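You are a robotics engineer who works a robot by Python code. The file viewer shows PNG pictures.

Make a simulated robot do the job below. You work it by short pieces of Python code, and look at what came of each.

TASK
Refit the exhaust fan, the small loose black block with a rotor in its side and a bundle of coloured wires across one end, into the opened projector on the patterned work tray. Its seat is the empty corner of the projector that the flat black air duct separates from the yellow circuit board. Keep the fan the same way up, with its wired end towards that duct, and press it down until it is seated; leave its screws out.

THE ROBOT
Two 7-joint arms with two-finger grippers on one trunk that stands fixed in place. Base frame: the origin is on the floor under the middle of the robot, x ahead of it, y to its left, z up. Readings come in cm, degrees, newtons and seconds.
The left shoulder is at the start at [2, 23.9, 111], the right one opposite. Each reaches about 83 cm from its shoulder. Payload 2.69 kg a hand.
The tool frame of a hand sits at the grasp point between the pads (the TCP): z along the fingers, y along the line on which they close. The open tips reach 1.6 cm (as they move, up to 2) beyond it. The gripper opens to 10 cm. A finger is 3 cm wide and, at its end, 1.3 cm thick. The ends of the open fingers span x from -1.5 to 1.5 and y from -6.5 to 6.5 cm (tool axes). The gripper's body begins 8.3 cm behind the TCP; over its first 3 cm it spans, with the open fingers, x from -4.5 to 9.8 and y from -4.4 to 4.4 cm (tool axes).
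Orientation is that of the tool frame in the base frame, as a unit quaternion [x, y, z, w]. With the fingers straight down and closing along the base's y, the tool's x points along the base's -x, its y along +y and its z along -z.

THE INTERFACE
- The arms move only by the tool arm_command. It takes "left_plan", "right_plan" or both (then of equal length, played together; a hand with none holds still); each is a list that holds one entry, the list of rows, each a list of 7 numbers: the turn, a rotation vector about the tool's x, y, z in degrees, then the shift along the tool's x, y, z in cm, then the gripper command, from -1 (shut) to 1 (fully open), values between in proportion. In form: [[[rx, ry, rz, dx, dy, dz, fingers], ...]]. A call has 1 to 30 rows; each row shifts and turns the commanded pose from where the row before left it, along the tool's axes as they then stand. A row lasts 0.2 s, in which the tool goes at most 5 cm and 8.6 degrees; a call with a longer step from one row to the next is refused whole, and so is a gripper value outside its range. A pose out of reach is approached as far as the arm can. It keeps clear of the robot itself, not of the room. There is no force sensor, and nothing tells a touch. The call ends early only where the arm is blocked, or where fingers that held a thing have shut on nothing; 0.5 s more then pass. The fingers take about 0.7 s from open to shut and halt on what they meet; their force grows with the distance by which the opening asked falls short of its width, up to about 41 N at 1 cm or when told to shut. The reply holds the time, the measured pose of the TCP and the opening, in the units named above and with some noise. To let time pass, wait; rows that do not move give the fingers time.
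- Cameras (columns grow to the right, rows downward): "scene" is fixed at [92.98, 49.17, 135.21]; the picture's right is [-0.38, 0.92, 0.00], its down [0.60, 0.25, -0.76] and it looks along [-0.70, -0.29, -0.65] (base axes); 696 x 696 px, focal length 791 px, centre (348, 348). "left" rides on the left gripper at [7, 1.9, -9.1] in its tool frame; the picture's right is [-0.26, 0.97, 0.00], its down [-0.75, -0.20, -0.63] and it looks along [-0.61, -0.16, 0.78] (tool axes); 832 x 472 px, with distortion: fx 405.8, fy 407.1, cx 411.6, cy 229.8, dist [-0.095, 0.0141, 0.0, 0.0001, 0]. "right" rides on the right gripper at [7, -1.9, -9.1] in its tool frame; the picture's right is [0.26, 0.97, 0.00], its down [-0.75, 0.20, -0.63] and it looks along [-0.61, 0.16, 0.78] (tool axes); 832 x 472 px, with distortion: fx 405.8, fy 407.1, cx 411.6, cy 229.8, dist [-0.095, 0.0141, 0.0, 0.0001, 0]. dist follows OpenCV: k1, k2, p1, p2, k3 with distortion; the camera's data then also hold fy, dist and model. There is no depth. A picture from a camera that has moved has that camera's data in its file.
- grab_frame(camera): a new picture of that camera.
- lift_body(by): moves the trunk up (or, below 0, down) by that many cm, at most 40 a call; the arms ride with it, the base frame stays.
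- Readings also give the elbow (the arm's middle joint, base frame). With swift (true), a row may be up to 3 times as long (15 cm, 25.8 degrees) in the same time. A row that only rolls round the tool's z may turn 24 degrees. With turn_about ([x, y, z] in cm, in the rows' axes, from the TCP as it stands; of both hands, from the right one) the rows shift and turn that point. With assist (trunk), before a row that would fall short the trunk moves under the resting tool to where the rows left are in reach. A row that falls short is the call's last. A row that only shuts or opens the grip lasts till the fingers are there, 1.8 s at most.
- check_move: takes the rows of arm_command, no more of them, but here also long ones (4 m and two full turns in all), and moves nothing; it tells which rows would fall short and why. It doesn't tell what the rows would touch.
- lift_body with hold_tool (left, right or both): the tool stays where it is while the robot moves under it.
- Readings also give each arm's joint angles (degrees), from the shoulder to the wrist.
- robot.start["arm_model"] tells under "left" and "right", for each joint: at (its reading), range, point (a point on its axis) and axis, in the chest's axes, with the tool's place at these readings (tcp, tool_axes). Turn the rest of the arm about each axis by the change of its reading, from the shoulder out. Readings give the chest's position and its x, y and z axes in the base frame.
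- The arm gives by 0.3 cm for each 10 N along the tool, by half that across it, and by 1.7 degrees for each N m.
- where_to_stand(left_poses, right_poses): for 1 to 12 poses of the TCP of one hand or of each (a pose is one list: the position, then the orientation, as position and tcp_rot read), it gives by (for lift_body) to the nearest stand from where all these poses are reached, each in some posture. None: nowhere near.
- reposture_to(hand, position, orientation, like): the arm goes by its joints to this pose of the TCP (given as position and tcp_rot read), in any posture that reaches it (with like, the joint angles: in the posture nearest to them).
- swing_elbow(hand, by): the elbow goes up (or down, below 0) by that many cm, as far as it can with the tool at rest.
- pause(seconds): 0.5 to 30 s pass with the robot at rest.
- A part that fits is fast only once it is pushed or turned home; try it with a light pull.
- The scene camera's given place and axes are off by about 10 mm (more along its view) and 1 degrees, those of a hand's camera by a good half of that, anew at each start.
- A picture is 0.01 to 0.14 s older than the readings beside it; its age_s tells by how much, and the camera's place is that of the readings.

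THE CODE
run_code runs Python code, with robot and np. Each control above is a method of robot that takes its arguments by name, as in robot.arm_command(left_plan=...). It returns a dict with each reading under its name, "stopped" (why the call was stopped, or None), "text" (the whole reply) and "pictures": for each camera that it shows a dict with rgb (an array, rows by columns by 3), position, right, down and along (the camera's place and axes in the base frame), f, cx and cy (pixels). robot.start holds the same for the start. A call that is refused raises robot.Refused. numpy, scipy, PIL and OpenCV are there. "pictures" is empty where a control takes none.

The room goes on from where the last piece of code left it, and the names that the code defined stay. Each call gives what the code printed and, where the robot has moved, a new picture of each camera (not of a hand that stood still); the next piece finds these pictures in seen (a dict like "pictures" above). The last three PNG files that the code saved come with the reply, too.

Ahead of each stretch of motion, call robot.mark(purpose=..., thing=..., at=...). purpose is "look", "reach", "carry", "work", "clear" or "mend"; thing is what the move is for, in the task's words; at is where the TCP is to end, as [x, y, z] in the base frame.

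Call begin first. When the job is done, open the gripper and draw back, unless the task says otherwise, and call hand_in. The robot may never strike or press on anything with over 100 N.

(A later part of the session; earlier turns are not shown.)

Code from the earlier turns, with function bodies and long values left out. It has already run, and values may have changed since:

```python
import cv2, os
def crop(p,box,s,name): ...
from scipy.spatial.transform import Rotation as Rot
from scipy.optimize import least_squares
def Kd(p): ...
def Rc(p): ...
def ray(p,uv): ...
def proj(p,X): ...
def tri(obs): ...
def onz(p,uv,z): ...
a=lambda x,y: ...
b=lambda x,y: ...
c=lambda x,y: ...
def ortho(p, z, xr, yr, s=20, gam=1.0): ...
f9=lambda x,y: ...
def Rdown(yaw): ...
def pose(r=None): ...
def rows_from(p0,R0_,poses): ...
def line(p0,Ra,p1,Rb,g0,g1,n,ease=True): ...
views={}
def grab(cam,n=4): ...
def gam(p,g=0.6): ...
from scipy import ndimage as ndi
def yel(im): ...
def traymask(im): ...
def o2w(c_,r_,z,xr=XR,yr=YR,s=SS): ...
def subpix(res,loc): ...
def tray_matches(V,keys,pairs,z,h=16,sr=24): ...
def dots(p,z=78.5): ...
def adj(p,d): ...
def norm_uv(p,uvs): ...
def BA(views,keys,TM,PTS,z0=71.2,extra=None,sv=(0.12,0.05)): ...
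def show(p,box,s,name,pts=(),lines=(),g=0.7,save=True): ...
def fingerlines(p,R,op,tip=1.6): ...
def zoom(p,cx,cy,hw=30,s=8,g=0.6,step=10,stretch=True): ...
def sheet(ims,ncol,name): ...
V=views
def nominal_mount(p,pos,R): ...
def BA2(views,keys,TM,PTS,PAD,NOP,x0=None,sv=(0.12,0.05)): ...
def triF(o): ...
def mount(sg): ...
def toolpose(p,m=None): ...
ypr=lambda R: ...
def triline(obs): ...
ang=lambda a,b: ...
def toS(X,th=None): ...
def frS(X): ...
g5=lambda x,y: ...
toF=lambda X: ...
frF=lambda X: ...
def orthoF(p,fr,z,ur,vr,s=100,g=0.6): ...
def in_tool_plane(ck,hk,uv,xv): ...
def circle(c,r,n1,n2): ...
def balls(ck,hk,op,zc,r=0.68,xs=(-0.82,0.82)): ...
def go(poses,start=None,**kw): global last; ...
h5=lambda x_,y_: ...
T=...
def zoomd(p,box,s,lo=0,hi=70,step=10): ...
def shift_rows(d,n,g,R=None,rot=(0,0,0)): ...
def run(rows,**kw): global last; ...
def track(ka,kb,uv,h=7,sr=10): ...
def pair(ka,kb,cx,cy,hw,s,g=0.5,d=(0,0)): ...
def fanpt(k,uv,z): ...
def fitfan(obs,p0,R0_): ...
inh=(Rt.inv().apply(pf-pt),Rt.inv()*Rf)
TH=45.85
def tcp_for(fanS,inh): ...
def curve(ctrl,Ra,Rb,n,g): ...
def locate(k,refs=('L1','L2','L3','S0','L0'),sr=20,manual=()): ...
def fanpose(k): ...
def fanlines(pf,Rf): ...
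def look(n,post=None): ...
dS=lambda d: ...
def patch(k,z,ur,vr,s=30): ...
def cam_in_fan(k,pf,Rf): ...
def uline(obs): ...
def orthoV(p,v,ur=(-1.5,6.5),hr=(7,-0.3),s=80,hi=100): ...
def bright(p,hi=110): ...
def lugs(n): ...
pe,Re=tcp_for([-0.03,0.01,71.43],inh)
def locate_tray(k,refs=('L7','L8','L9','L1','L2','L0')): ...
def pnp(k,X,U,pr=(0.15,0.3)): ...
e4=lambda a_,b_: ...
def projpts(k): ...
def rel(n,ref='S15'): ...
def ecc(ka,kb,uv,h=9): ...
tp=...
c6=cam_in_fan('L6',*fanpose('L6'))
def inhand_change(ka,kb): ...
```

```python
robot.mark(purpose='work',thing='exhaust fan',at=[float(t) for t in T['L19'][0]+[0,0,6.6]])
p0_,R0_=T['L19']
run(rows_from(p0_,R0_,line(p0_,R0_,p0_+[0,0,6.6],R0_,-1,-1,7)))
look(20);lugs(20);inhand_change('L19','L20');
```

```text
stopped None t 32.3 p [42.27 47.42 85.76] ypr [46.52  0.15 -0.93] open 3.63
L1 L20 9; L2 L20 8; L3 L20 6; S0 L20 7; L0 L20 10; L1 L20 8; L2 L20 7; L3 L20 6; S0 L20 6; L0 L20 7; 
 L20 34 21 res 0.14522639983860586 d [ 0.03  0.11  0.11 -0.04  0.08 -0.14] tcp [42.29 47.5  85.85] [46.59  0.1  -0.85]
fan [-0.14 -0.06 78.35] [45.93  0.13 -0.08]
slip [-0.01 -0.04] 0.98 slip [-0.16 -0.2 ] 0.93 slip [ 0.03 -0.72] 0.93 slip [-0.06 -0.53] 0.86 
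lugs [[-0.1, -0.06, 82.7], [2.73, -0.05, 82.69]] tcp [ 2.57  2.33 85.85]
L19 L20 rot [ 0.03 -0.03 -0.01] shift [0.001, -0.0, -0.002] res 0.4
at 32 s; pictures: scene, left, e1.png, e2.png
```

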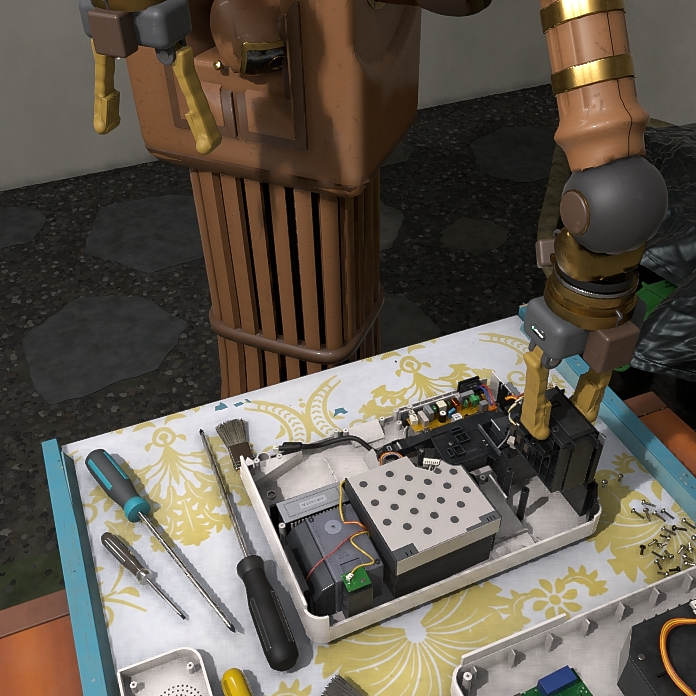

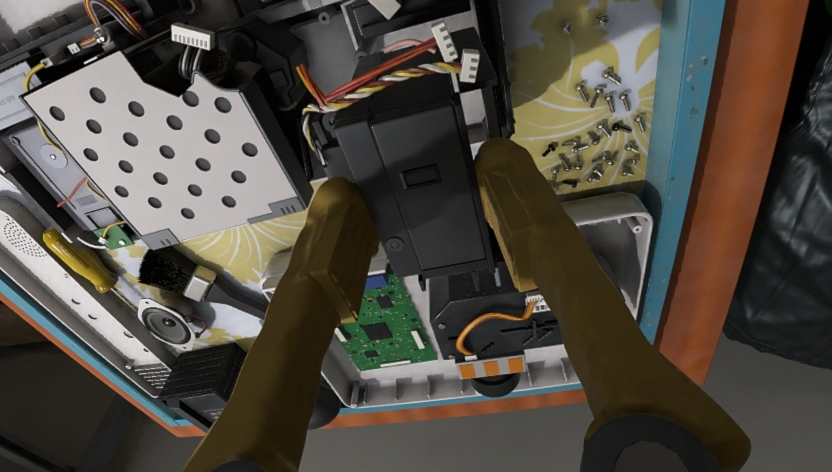

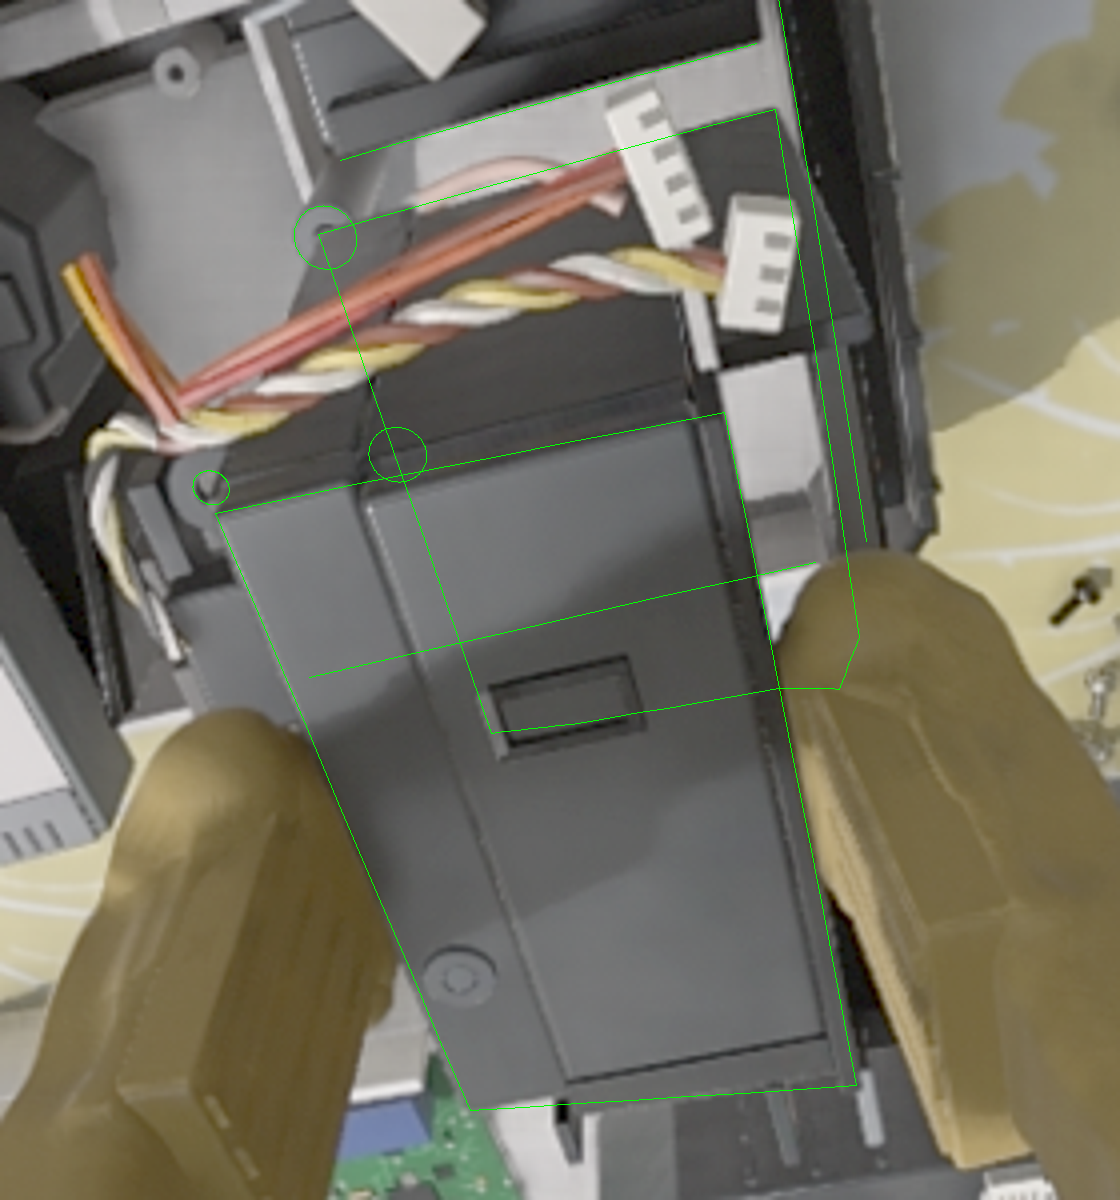

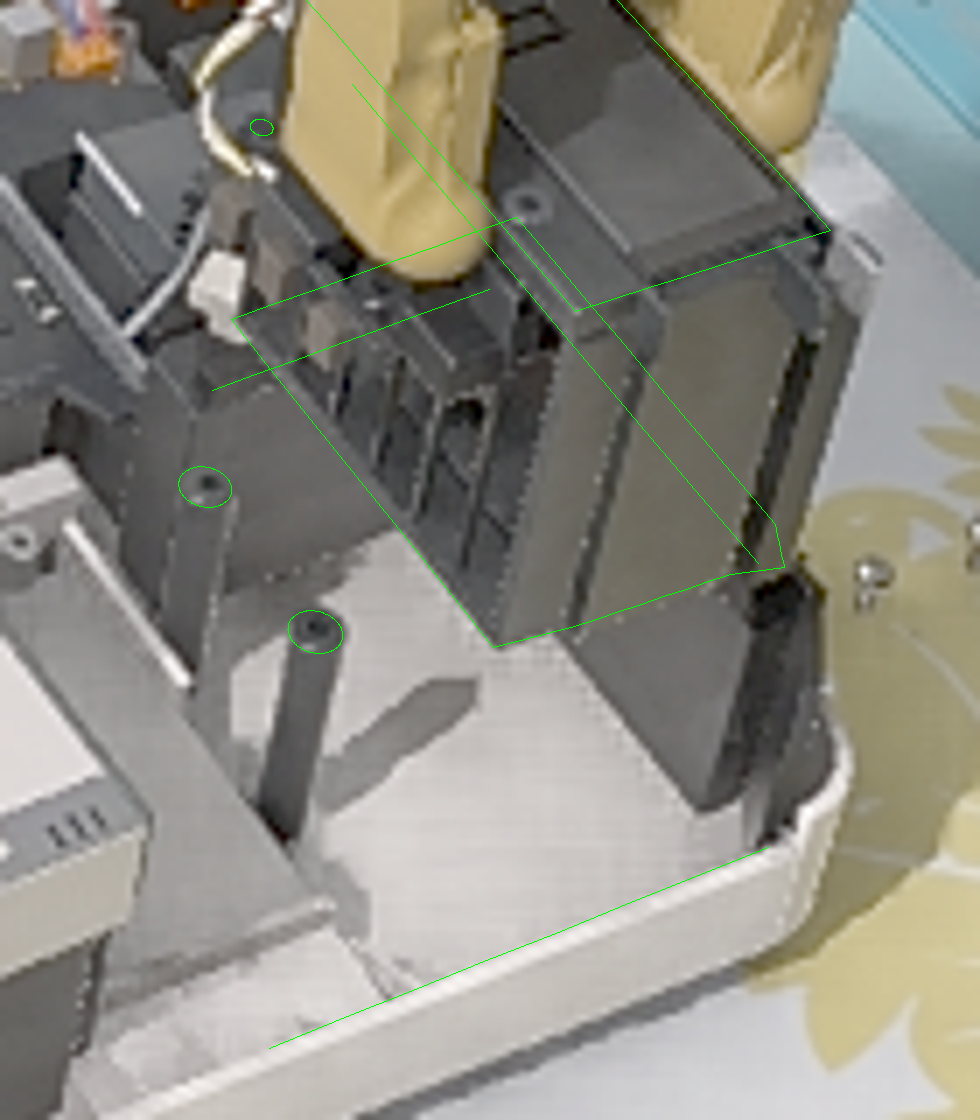

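```python
robot.mark(purpose='work',thing='exhaust fan',at=[float(t) for t in T['L18'][0]])
p0_,R0_=T['L20']
d=dS([0.06,0.08,-3.1])
ps=line(p0_,R0_,p0_+d,R0_,-1,-1,6)
ps=[(np.r_[(p0_+d*min(1,(i+1)/2))[:2],q[2]],Q,g) for i,(q,Q,g) in enumerate(ps)]
run(rows_from(p0_,R0_,ps))
look(21);lugs(21);inhand_change('L20','L21')
f21=toS(fanpose('L21')[0])
if abs(f21[2]-75.25)<0.25 and abs(f21[1]-0.04)<0.16:
    p0_,R0_=T['L21']
    d=dS([0.6*(-0.07-f21[0]),0.6*(0.09-f21[1]),72.15-f21[2]]);print('cmd',Rot.from_euler('z',-TH,degrees=True).apply(d))
    run(rows_from(p0_,R0_,line(p0_,R0_,p0_+d,R0_,-1,-1,6))+shift_rows([0,0,0],1,-1))
    look(22);lugs(22);rel(22)
```

```text
stopped None t 33.8 p [42.32 47.45 84.18] ypr [46.52 -0.3   0.12] open 3.63
L1 L21 9; L2 L21 9; L3 L21 7; S0 L21 7; L0 L21 8; L1 L21 8; L2 L21 7; L3 L21 6; S0 L21 5; L0 L21 7; 
 L21 33 21 res 0.13158082027538853 d [ 0.06  0.06  0.05 -0.01  0.04  0.08] tcp [42.31 47.58 84.31] [46.68 -0.28  0.33]
fan [-0.01  0.14 76.74] [46.03 -0.24  1.1 ]
slip [-0.18  0.19] 0.96 slip [-0.25  0.14] 0.94 slip [-0.05 -0.71] 0.93 slip [ 0.13 -0.78] 0.87 
lugs [[0.0, 0.04, 81.09], [2.83, 0.06, 81.1]] tcp [ 2.65  2.38 84.31]
L20 L21 rot [0.35 0.12 0.07] shift [-0.003, -0.0, 0.013] res 0.67
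at 34 s; pictures: scene, left, e1.png, e2.png
```

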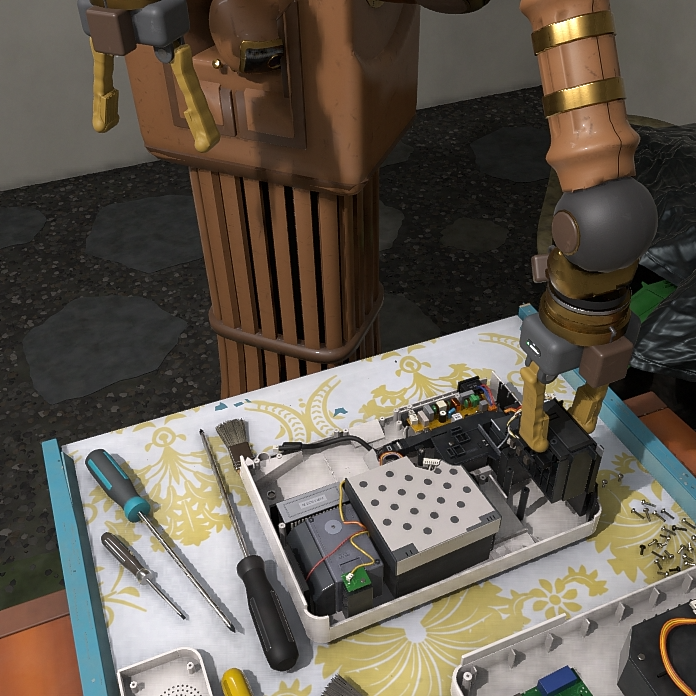

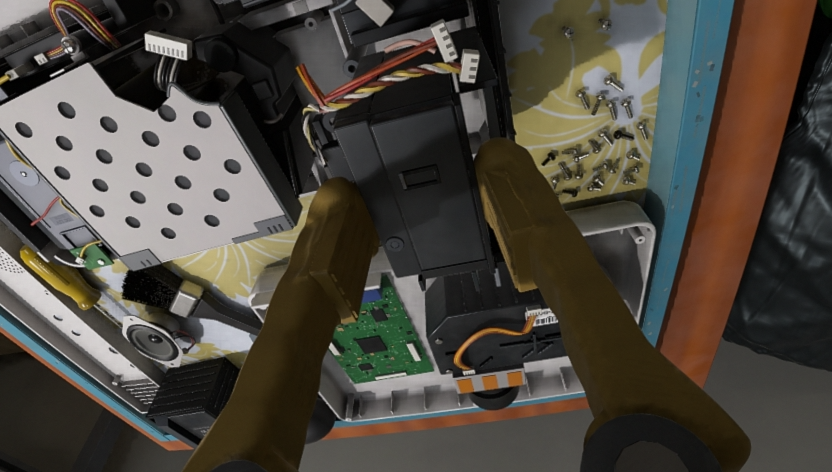

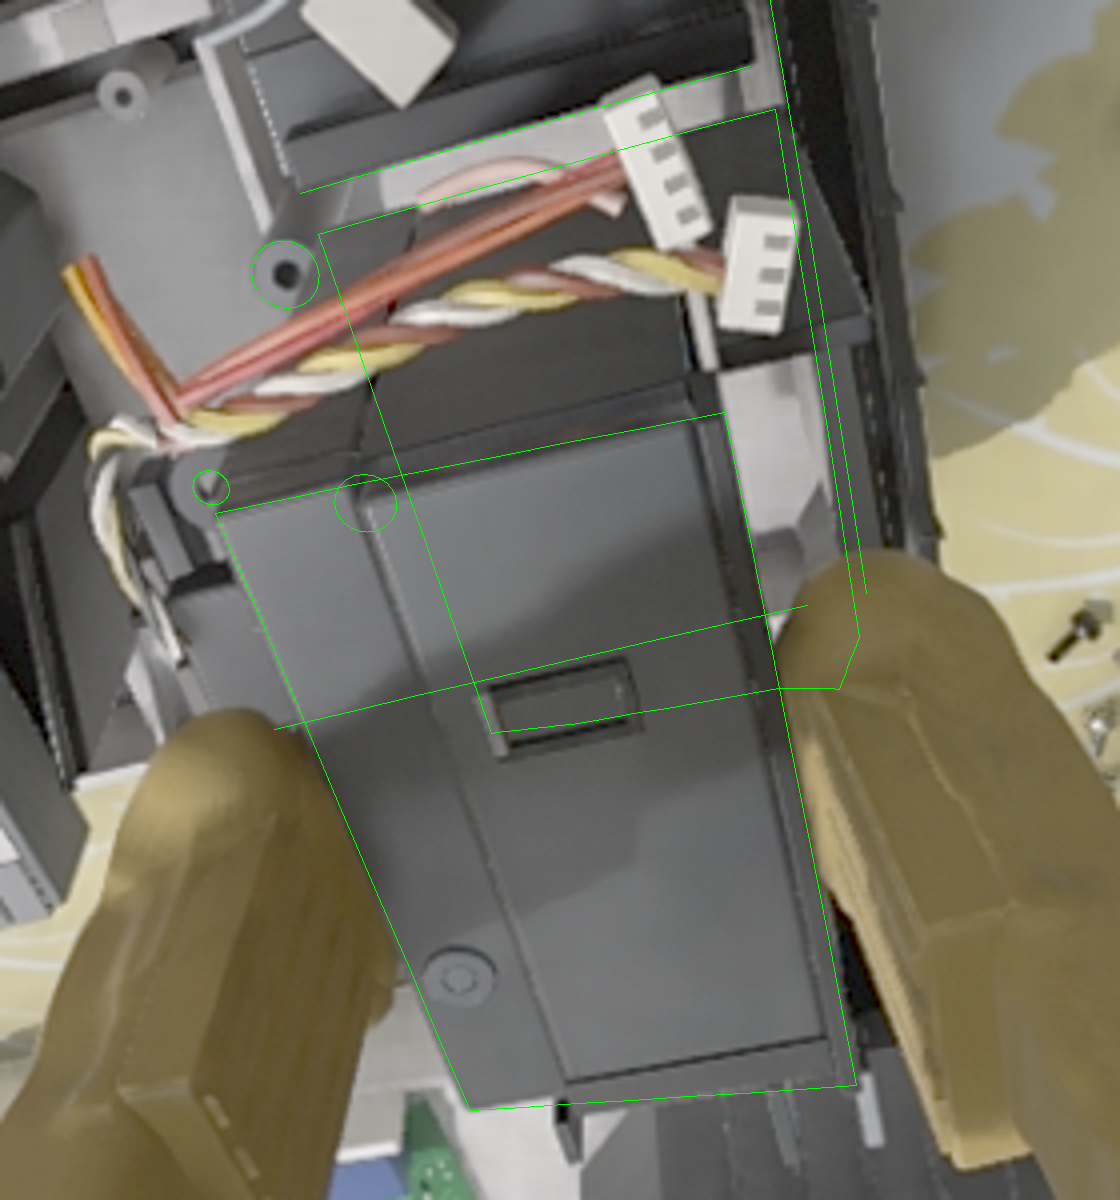

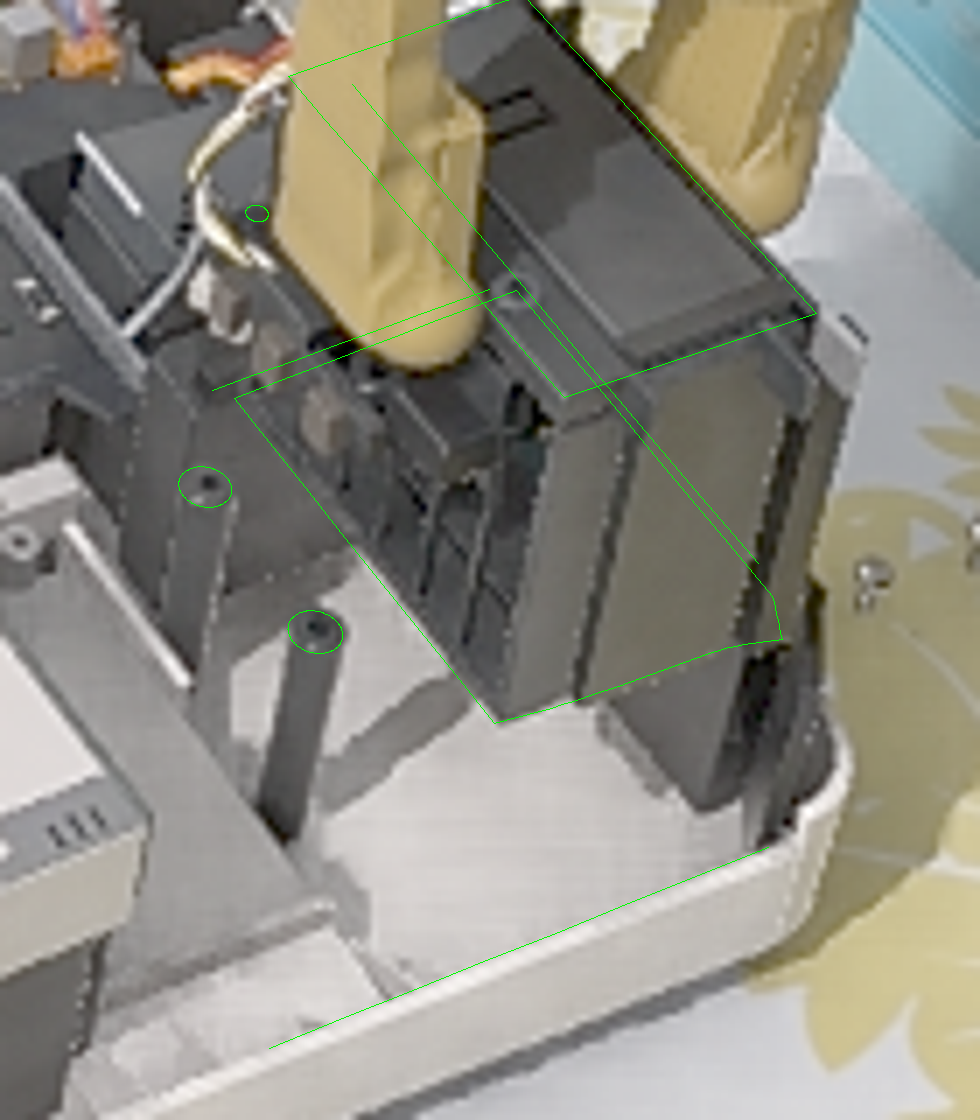

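```python
inh6=inh
def update_inh(k):
    global inh
    X=[];D_=[];W=[]
    for n,(uv,h) in tp.items():
        d,e=ecc('L7',k,uv,6);X.append(onz(c6,uv,h));D_.append(d);W.append(1/(0.03+0.4*e))
    X=np.array(X);D_=np.array(D_);W=np.array(W);c0=np.array([2.7,2.35,6.3])
    f=lambda d:((proj(c6,c0+d[3:]+Rot.from_rotvec(d[:3],degrees=True).apply(X-c0))-proj(c6,X)-D_)*W[:,None]).ravel()
    s=least_squares(f,np.zeros(6),loss='soft_l1');dR=Rot.from_rotvec(s.x[:3],degrees=True)
    inh=(inh6[0]+inh6[1].apply(c0+s.x[3:]-dR.apply(c0)),inh6[1]*dR);print('inhand',s.x.round(3).tolist())
update_inh('L21');rel(21)
robot.mark(purpose='mend',thing='exhaust fan',at=[float(t) for t in T['L21'][0]+dS([0,-0.1,-0.3])])
run(shift_rows([0,0,1.2],3,-1)+shift_rows(dS([-0.03,-0.12,0]),3,-1,rot=dS([-0.55,0,0]))+shift_rows([0,0,0],2,-1))
look(22);update_inh('L22');lugs(22);rel(22)
```

```text
inhand [0.498, 0.261, 0.183, -0.002, -0.0, -0.01]
(443, 413) [0.14 0.05] (450, 444) [ 0.09 -0.06] (594, 522) [0.1  0.03] (500, 520) [0.04 0.21] (320, 635) [ 0.22 -0.18] (245, 463) [ 0.1  -0.07] (500, 378) [0.07 0.06] L7 L21 14; L8 L21 15; L9 L21 15; L1 L21 8; L2 L21 7; L0 L21 7; 
 L21 tray (array([-0.03,  0.22, 76.67]), array([46.19, -0.07,  1.52]), np.float64(0.08991972585135954)) 
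   proj 25 (array([-0.01,  0.18, 76.71]), array([46.09, -0.08,  1.55]), np.float64(0.03202151912473994))
stopped None t 35.6 p [42.24 47.57 84.31] ypr [46.67 -0.19 -0.71] open 3.63
L1 L22 9; L2 L22 9; L3 L22 7; S0 L22 7; L0 L22 10; L1 L22 9; L2 L22 8; L3 L22 7; S0 L22 5; L0 L22 7; 
 L22 36 21 res 0.14129995844899668 d [-0.04  0.15  0.11 -0.02  0.3  -0.06] tcp [42.23 47.68 84.37] [46.6  -0.26 -0.53]
fan [-0.02  0.19 76.82] [46.13  0.04  0.74]
slip [-0.15  0.21] 0.96 slip [-0.25  0.17] 0.94 slip [-0.05 -0.75] 0.94 slip [ 0.06 -0.78] 0.85 inhand [0.505, 0.316, 0.179, -0.002, -0.001, -0.011]

lugs [[0.01, 0.13, 81.17], [2.84, 0.15, 81.17]] tcp [ 2.67  2.5  84.37]
(443, 413) [0.13 0.05] (450, 444) [ 0.08 -0.05] (594, 522) [ 0.1 -0. ] (500, 520) [0.04 0.2 ] (320, 635) [ 0.2  -0.16] (245, 463) [ 0.11 -0.06] (500, 378) [0.06 0.05] L7 L22 16; L8 L22 15; L9 L22 16; L1 L22 9; L2 L22 8; L0 L22 7; 
 L22 tray (array([-0.02,  0.22, 76.78]), array([46.11,  0.05,  0.68]), np.float64(0.09531733980463741)) 
   proj 25 (array([ 0.01,  0.18, 76.79]), array([45.96,  0.03,  0.68]), np.float64(0.03601774882946529))
at 36 s; pictures: scene, e1.png, e2.png
```

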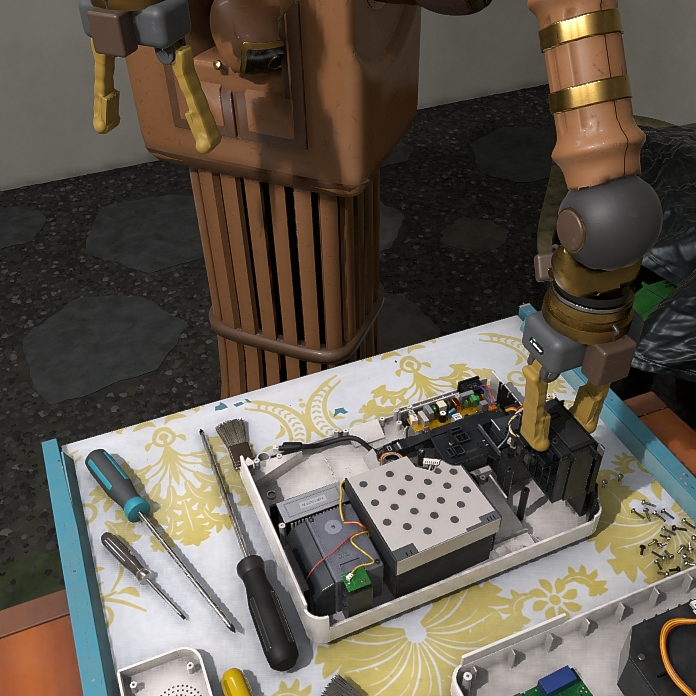

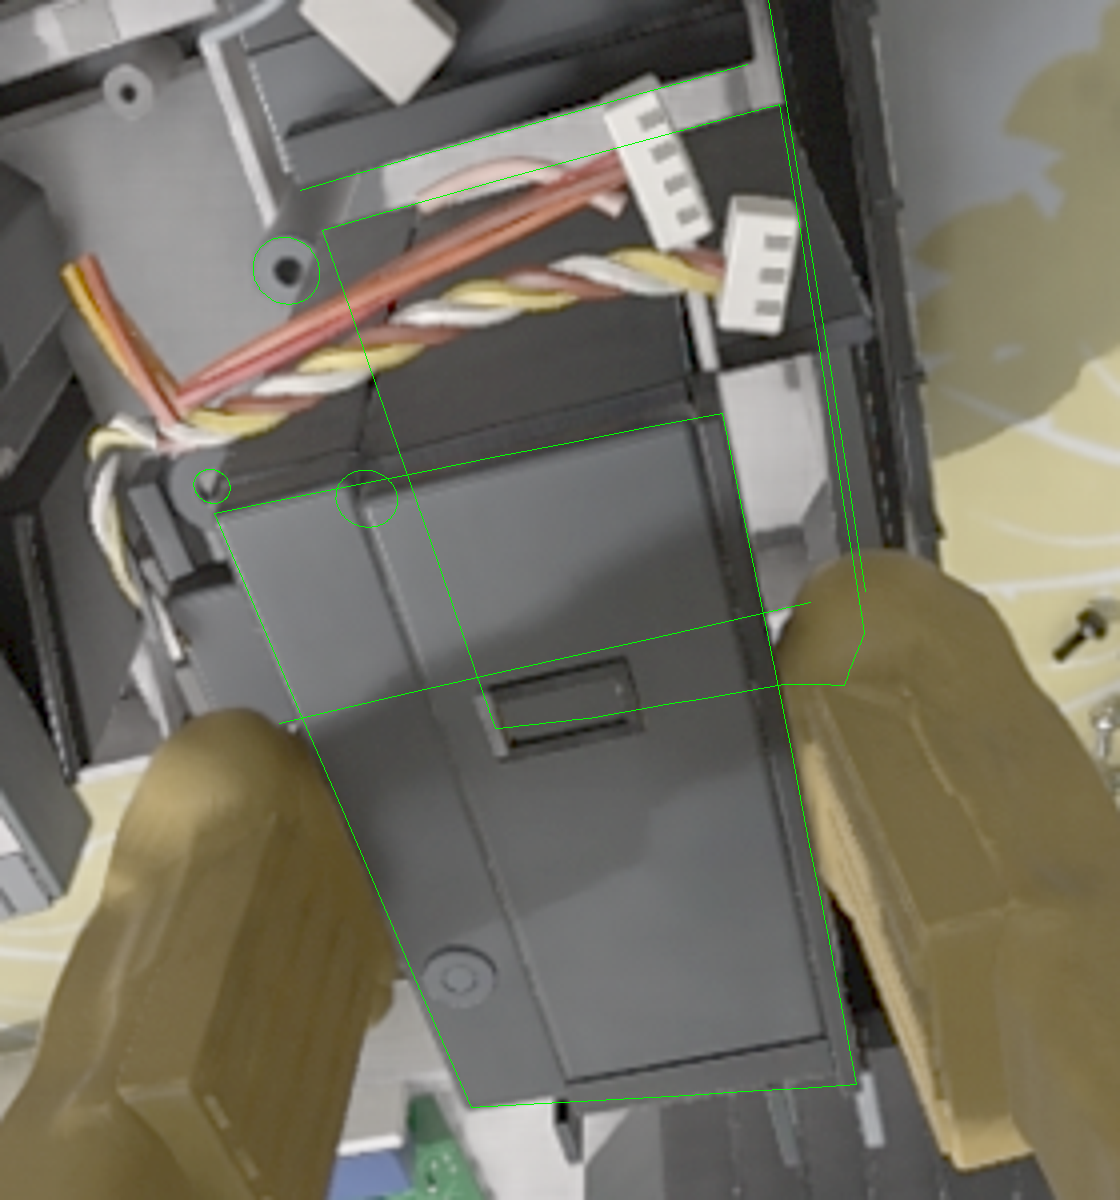

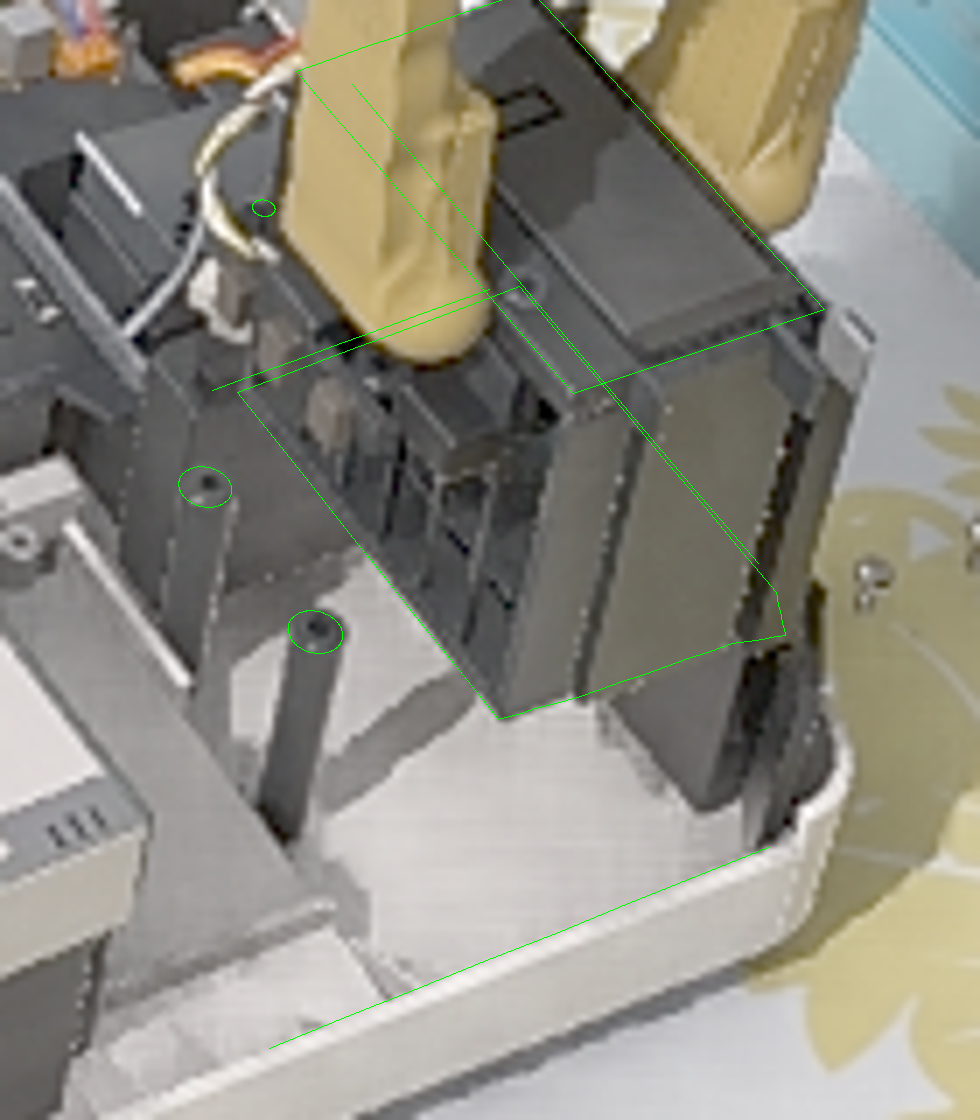

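```python
robot.mark(purpose='mend',thing='exhaust fan',at=[float(t) for t in T['L22'][0]+dS([0,-0.15,0])])
run(shift_rows(dS([0,-0.06,0.33]),2,-1)+shift_rows([0,0,0],2,-1))
look(23);update_inh('L23');lugs(23);rel(23)
```

```text
stopped None t 36.4 p [42.36 47.57 84.07] ypr [46.56  0.27 -1.51] open 3.63
L1 L23 9; L2 L23 8; L3 L23 7; S0 L23 7; L0 L23 8; L1 L23 9; L2 L23 7; L3 L23 6; S0 L23 5; L0 L23 7; 
 L23 34 21 res 0.14291644973441464 d [ 0.13  0.06  0.09 -0.01  0.09 -0.  ] tcp [42.3  47.66 84.2 ] [46.62  0.26 -1.37]
fan [-0.06  0.02 76.71] [46.14  0.59 -0.1 ]
slip [-0.12  0.16] 0.96 slip [-0.2  -0.01] 0.93 slip [-0.03 -0.81] 0.95 slip [-0.1  -0.65] 0.82 inhand [0.431, 0.315, 0.177, -0.002, -0.001, -0.016]

lugs [[0.02, 0.02, 81.06], [2.85, 0.04, 81.03]] tcp [ 2.7   2.44 84.2 ]
(443, 413) [0.13 0.05] (450, 444) [ 0.08 -0.06] (594, 522) [0.1  0.01] (500, 520) [0.04 0.2 ] (320, 635) [ 0.13 -0.17] (245, 463) [ 0.09 -0.07] (500, 378) [0.05 0.04] L7 L23 16; L8 L23 15; L9 L23 15; L1 L23 9; L2 L23 7; L0 L23 7; 
 L23 tray (array([-0.05,  0.05, 76.64]), array([46.09,  0.46, -0.26]), np.float64(0.0761129295842835)) 
   proj 25 (array([-0.01,  0.  , 76.68]), array([45.92,  0.57, -0.25]), np.float64(0.07293890766501933))
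at 36 s; pictures: scene, e1.png, e2.png
```

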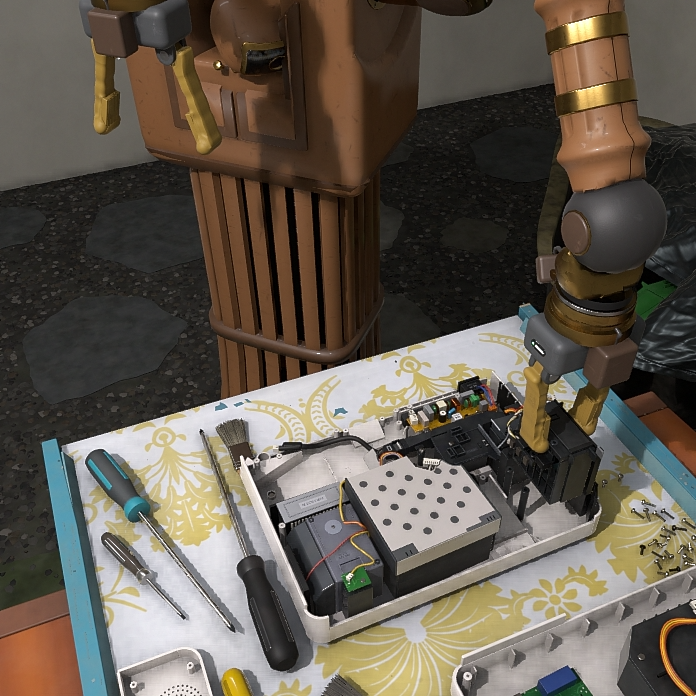

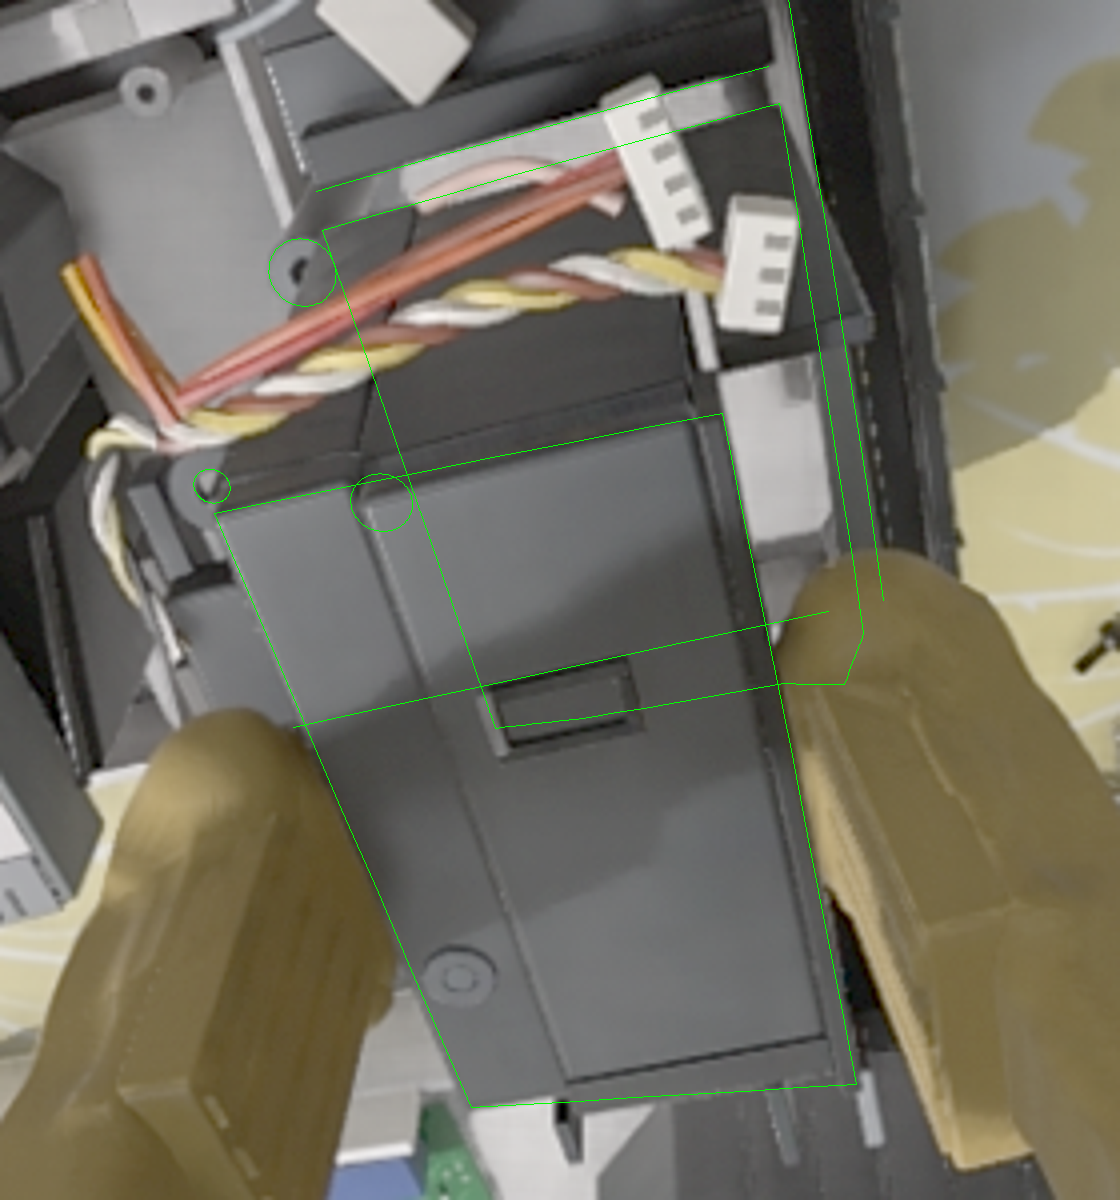

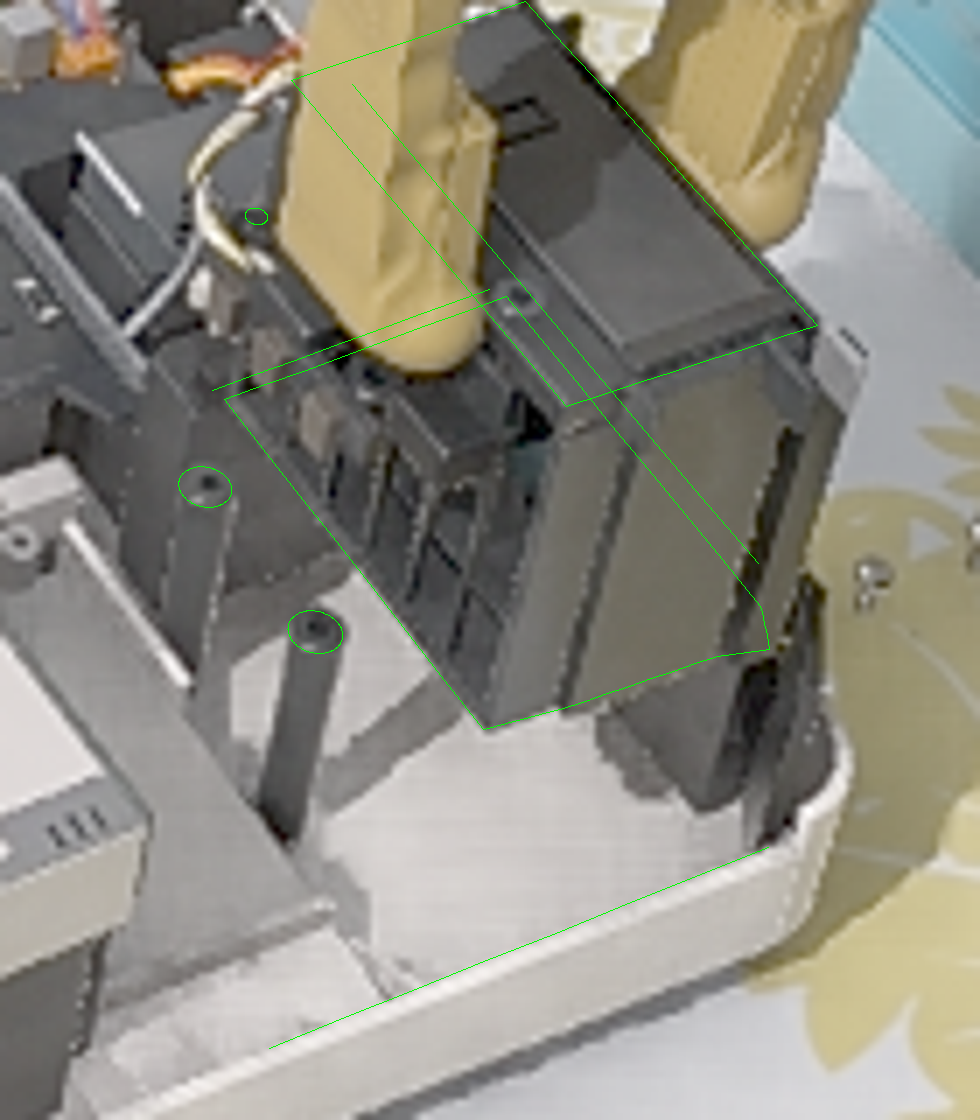

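```python
def fanrel(n):
    k=f'L{n}';X,U=projpts(k);a2=pnp(k,X,U,(0.5,0.3));print('\nrel',a2[:3]);return a2[0],a2[1]
robot.mark(purpose='work',thing='exhaust fan',at=[float(t) for t in T['L18'][0]])
run(shift_rows([0,0,-2.1],4,-1,rot=dS([0.1,-0.2,0])))
look(24);f,e=fanrel(24)
if abs(f[2]-74.58)<0.3:
    p0_,R0_=T['L24']
    dd=[0.5*(-0.03-f[0]),0.5*(0.04-f[1]),71.72-f[2]];print('cmd',dd)
    run(rows_from(p0_,R0_,line(p0_,R0_,p0_+dS(dd),R0_,-1,-1,7))+shift_rows([0,0,0],2,-1))
    look(25);update_inh('L25');lugs(25);rel(25);inhand_change('L24','L25')
```

```text
stopped None t 37.7 p [42.31 47.4  82.02] ypr [46.52  0.   -1.74] open 3.63
L1 L24 12; L2 L24 7; L3 L24 6; S0 L24 4; L0 L24 7; L1 L24 9; L2 L24 7; L3 L24 6; S0 L24 4; L0 L24 7; 
 L24 33 20 res 0.15374230309670622 d [ 0.03  0.08  0.09  0.14  0.12 -0.12] tcp [42.34 47.57 82.16] [46.55 -0.12 -1.51]
fan [-0.05 -0.09 74.65] [46.07  0.22 -0.31]
slip [-0.08  0.15] 0.96 slip [-0.2 -0. ] 0.94 slip [ 0.02 -0.81] 0.95 slip [-0.07 -0.63] 0.86 
rel (array([-0.02, -0.1 , 74.64]), array([45.95,  0.12, -0.35]), np.float64(0.06803165710540782))
cmd [np.float64(-0.00547731104394285), np.float64(0.0694993982585145), np.float64(-2.9167781677311524)]
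stopped None t 39.6 p [42.21 47.51 79.38] ypr [46.52  0.05 -1.85] open 3.63
L1 L25 15; L2 L25 10; L3 L25 9; S0 L25 5; L0 L25 7; L1 L25 11; L2 L25 11; L3 L25 8; S0 L25 4; L0 L25 7; 
 L25 41 17 res 0.16318289674259748 d [ 0.03 -0.09  0.09  0.07  0.13 -0.06] tcp [42.28 47.68 79.44] [46.54 -0.01 -1.67]
fan [-0.03  0.01 71.95] [46.06  0.32 -0.47]
slip [-0.01  0.17] 0.96 slip [-0.15  0.09] 0.95 slip [ 0.07 -0.81] 0.94 slip [ 0.04 -0.6 ] 0.87 inhand [0.404, 0.381, 0.213, -0.001, 0.002, -0.019]

lugs [[0.02, 0.03, 76.3], [2.85, 0.06, 76.28]] tcp [ 2.7   2.47 79.44]
(443, 413) [0.14 0.05] (450, 444) [ 0.08 -0.06] (594, 522) [0.1  0.09] (500, 520) [0.05 0.19] (320, 635) [ 0.15 -0.17] (245, 463) [ 0.09 -0.07] (500, 378) [0.05 0.05] L7 L25 13; L8 L25 15; L9 L25 20; L1 L25 13; L2 L25 11; L0 L25 7; 
 L25 tray (array([-0.02,  0.03, 71.91]), array([46.08,  0.35, -0.57]), np.float64(0.09864065311339233)) 
   proj 29 (array([ 0.  , -0.02, 71.93]), array([45.96,  0.35, -0.48]), np.float64(0.08382747585554284))
L24 L25 rot [0.   0.16 0.01] shift [-0.005, 0.001, 0.007] res 0.74
at 40 s; pictures: scene, left, e1.png, e2.png
```

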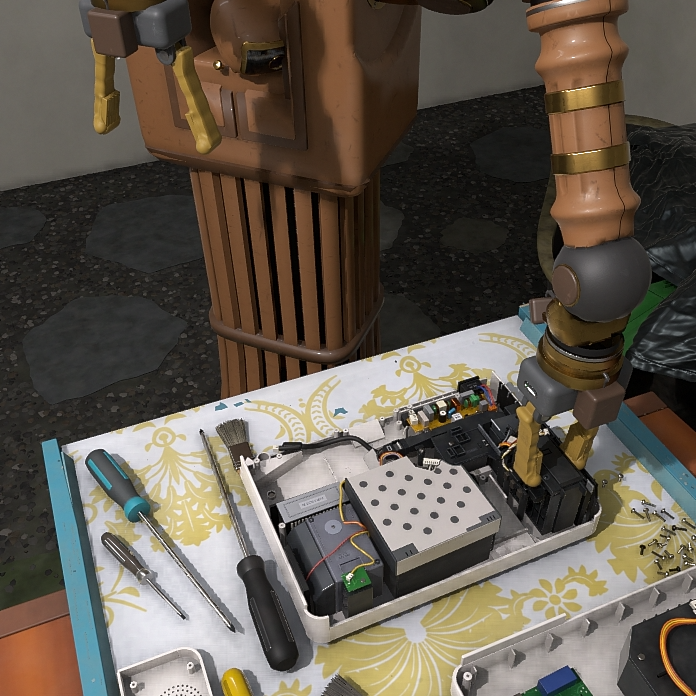

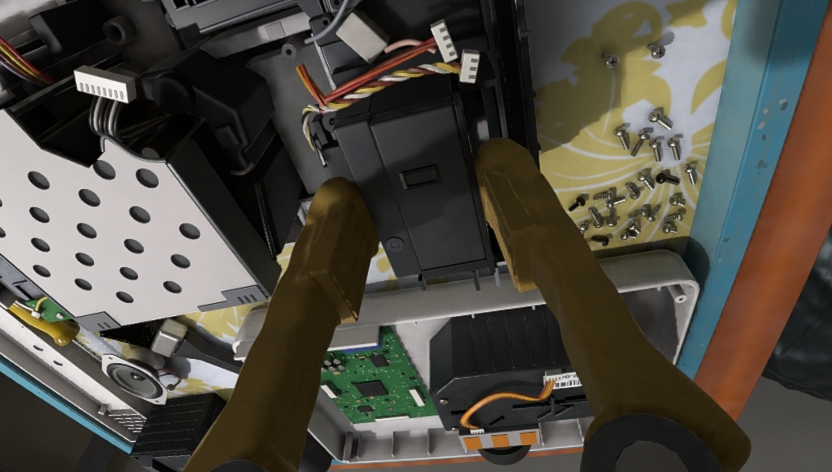

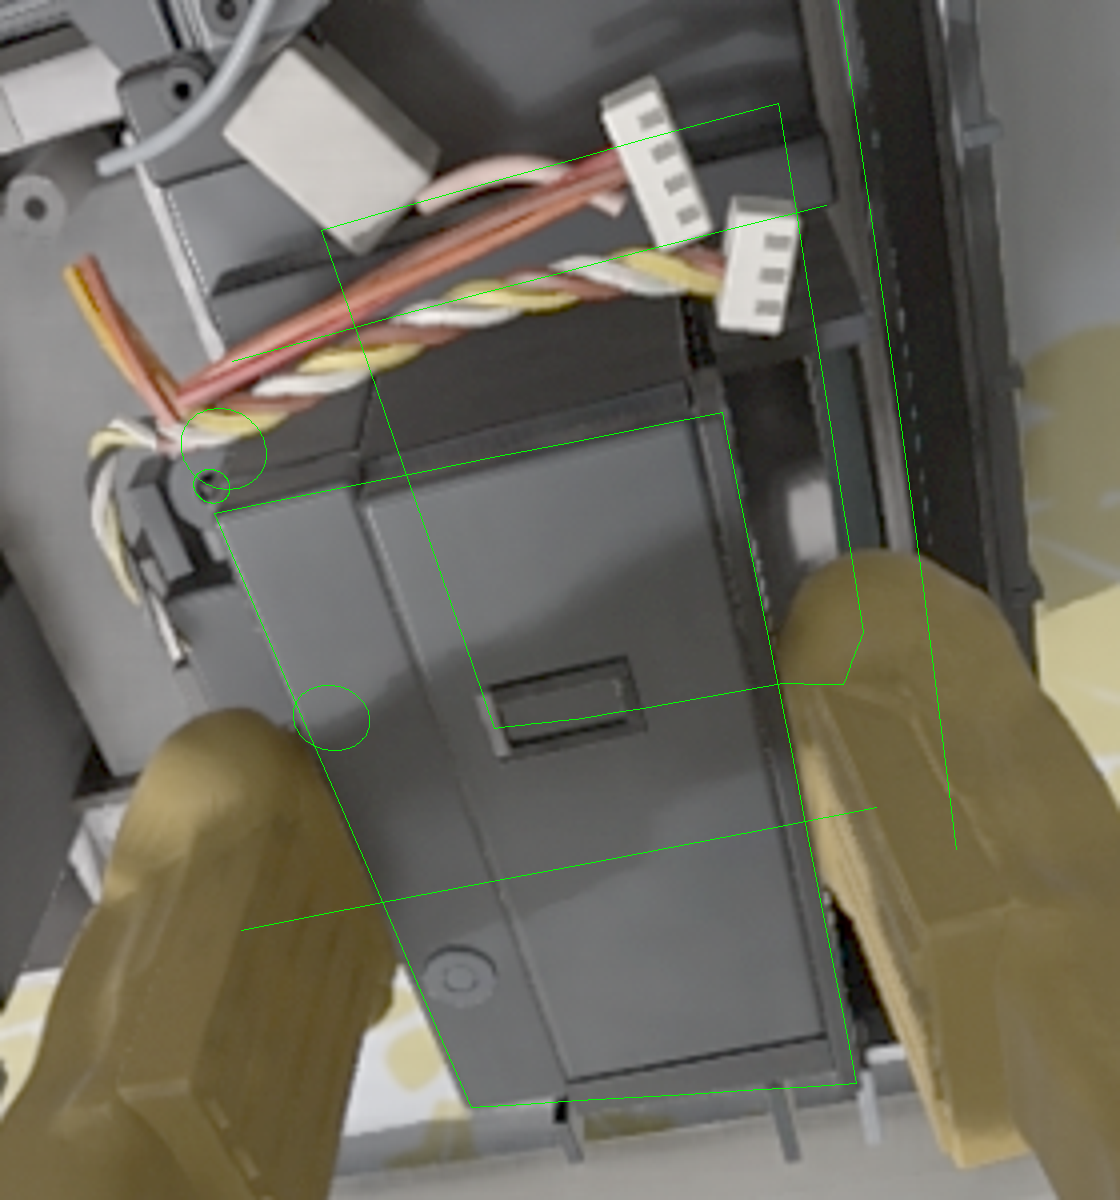

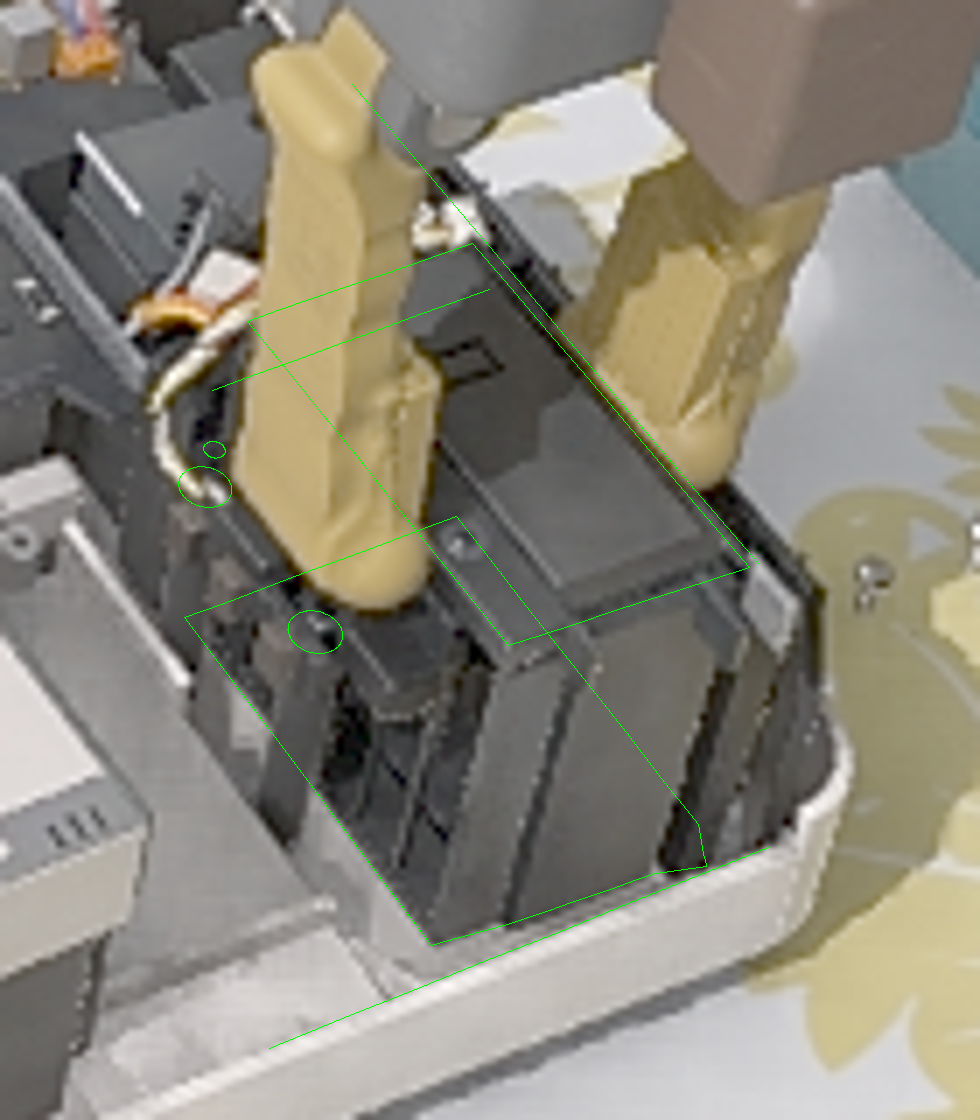

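```python
robot.mark(purpose='work',thing='exhaust fan',at=[float(t) for t in T['L18'][0]])
run(shift_rows(dS([-0.06,0.15,0]),3,-1,rot=dS([0.2,0,0]))+shift_rows([0,0,0],2,-1))
look(26);update_inh('L26');lugs(26);rel(26);inhand_change('L25','L26');
```

```text
stopped None t 40.7 p [42.27 47.5  79.08] ypr [46.41 -0.18 -1.32] open 3.63
L1 L26 15; L2 L26 11; L3 L26 10; S0 L26 5; L0 L26 7; L1 L26 12; L2 L26 10; L3 L26 9; S0 L26 4; L0 L26 7; 
 L26 42 17 res 0.13122465830929286 d [ 0.11  0.05  0.01 -0.01  0.08 -0.05] tcp [42.18 47.62 79.25] [46.5  -0.24 -1.38]
fan [-0.12  0.08 71.73] [46.06  0.16 -0.21]
slip [0.01 0.21] 0.95 slip [-0.12  0.18] 0.94 slip [ 0.08 -0.81] 0.95 slip [ 0.28 -0.31] 0.82 inhand [0.28, 0.576, 0.203, -0.003, 0.002, -0.014]

lugs [[-0.09, 0.08, 76.1], [2.74, 0.1, 76.08]] tcp [ 2.58  2.5  79.25]
(443, 413) [0.13 0.05] (450, 444) [ 0.07 -0.06] (594, 522) [0.09 0.08] (500, 520) [0.06 0.18] (320, 635) [ 0.17 -0.16] (245, 463) [ 0.09 -0.07] (500, 378) [0.05 0.04] L7 L26 13; L8 L26 14; L9 L26 19; L1 L26 12; L2 L26 11; L0 L26 7; 
 L26 tray (array([-0.13,  0.09, 71.71]), array([46.02,  0.3 , -0.39]), np.float64(0.10768031656363064)) 
   proj 29 (array([-0.11,  0.04, 71.74]), array([45.9 ,  0.4 , -0.26]), np.float64(0.12966000413894108))
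L25 L26 rot [-0.08  0.19 -0.  ] shift [-0.003, -0.0, 0.004] res 0.48
at 41 s; pictures: scene, e1.png, e2.png
```

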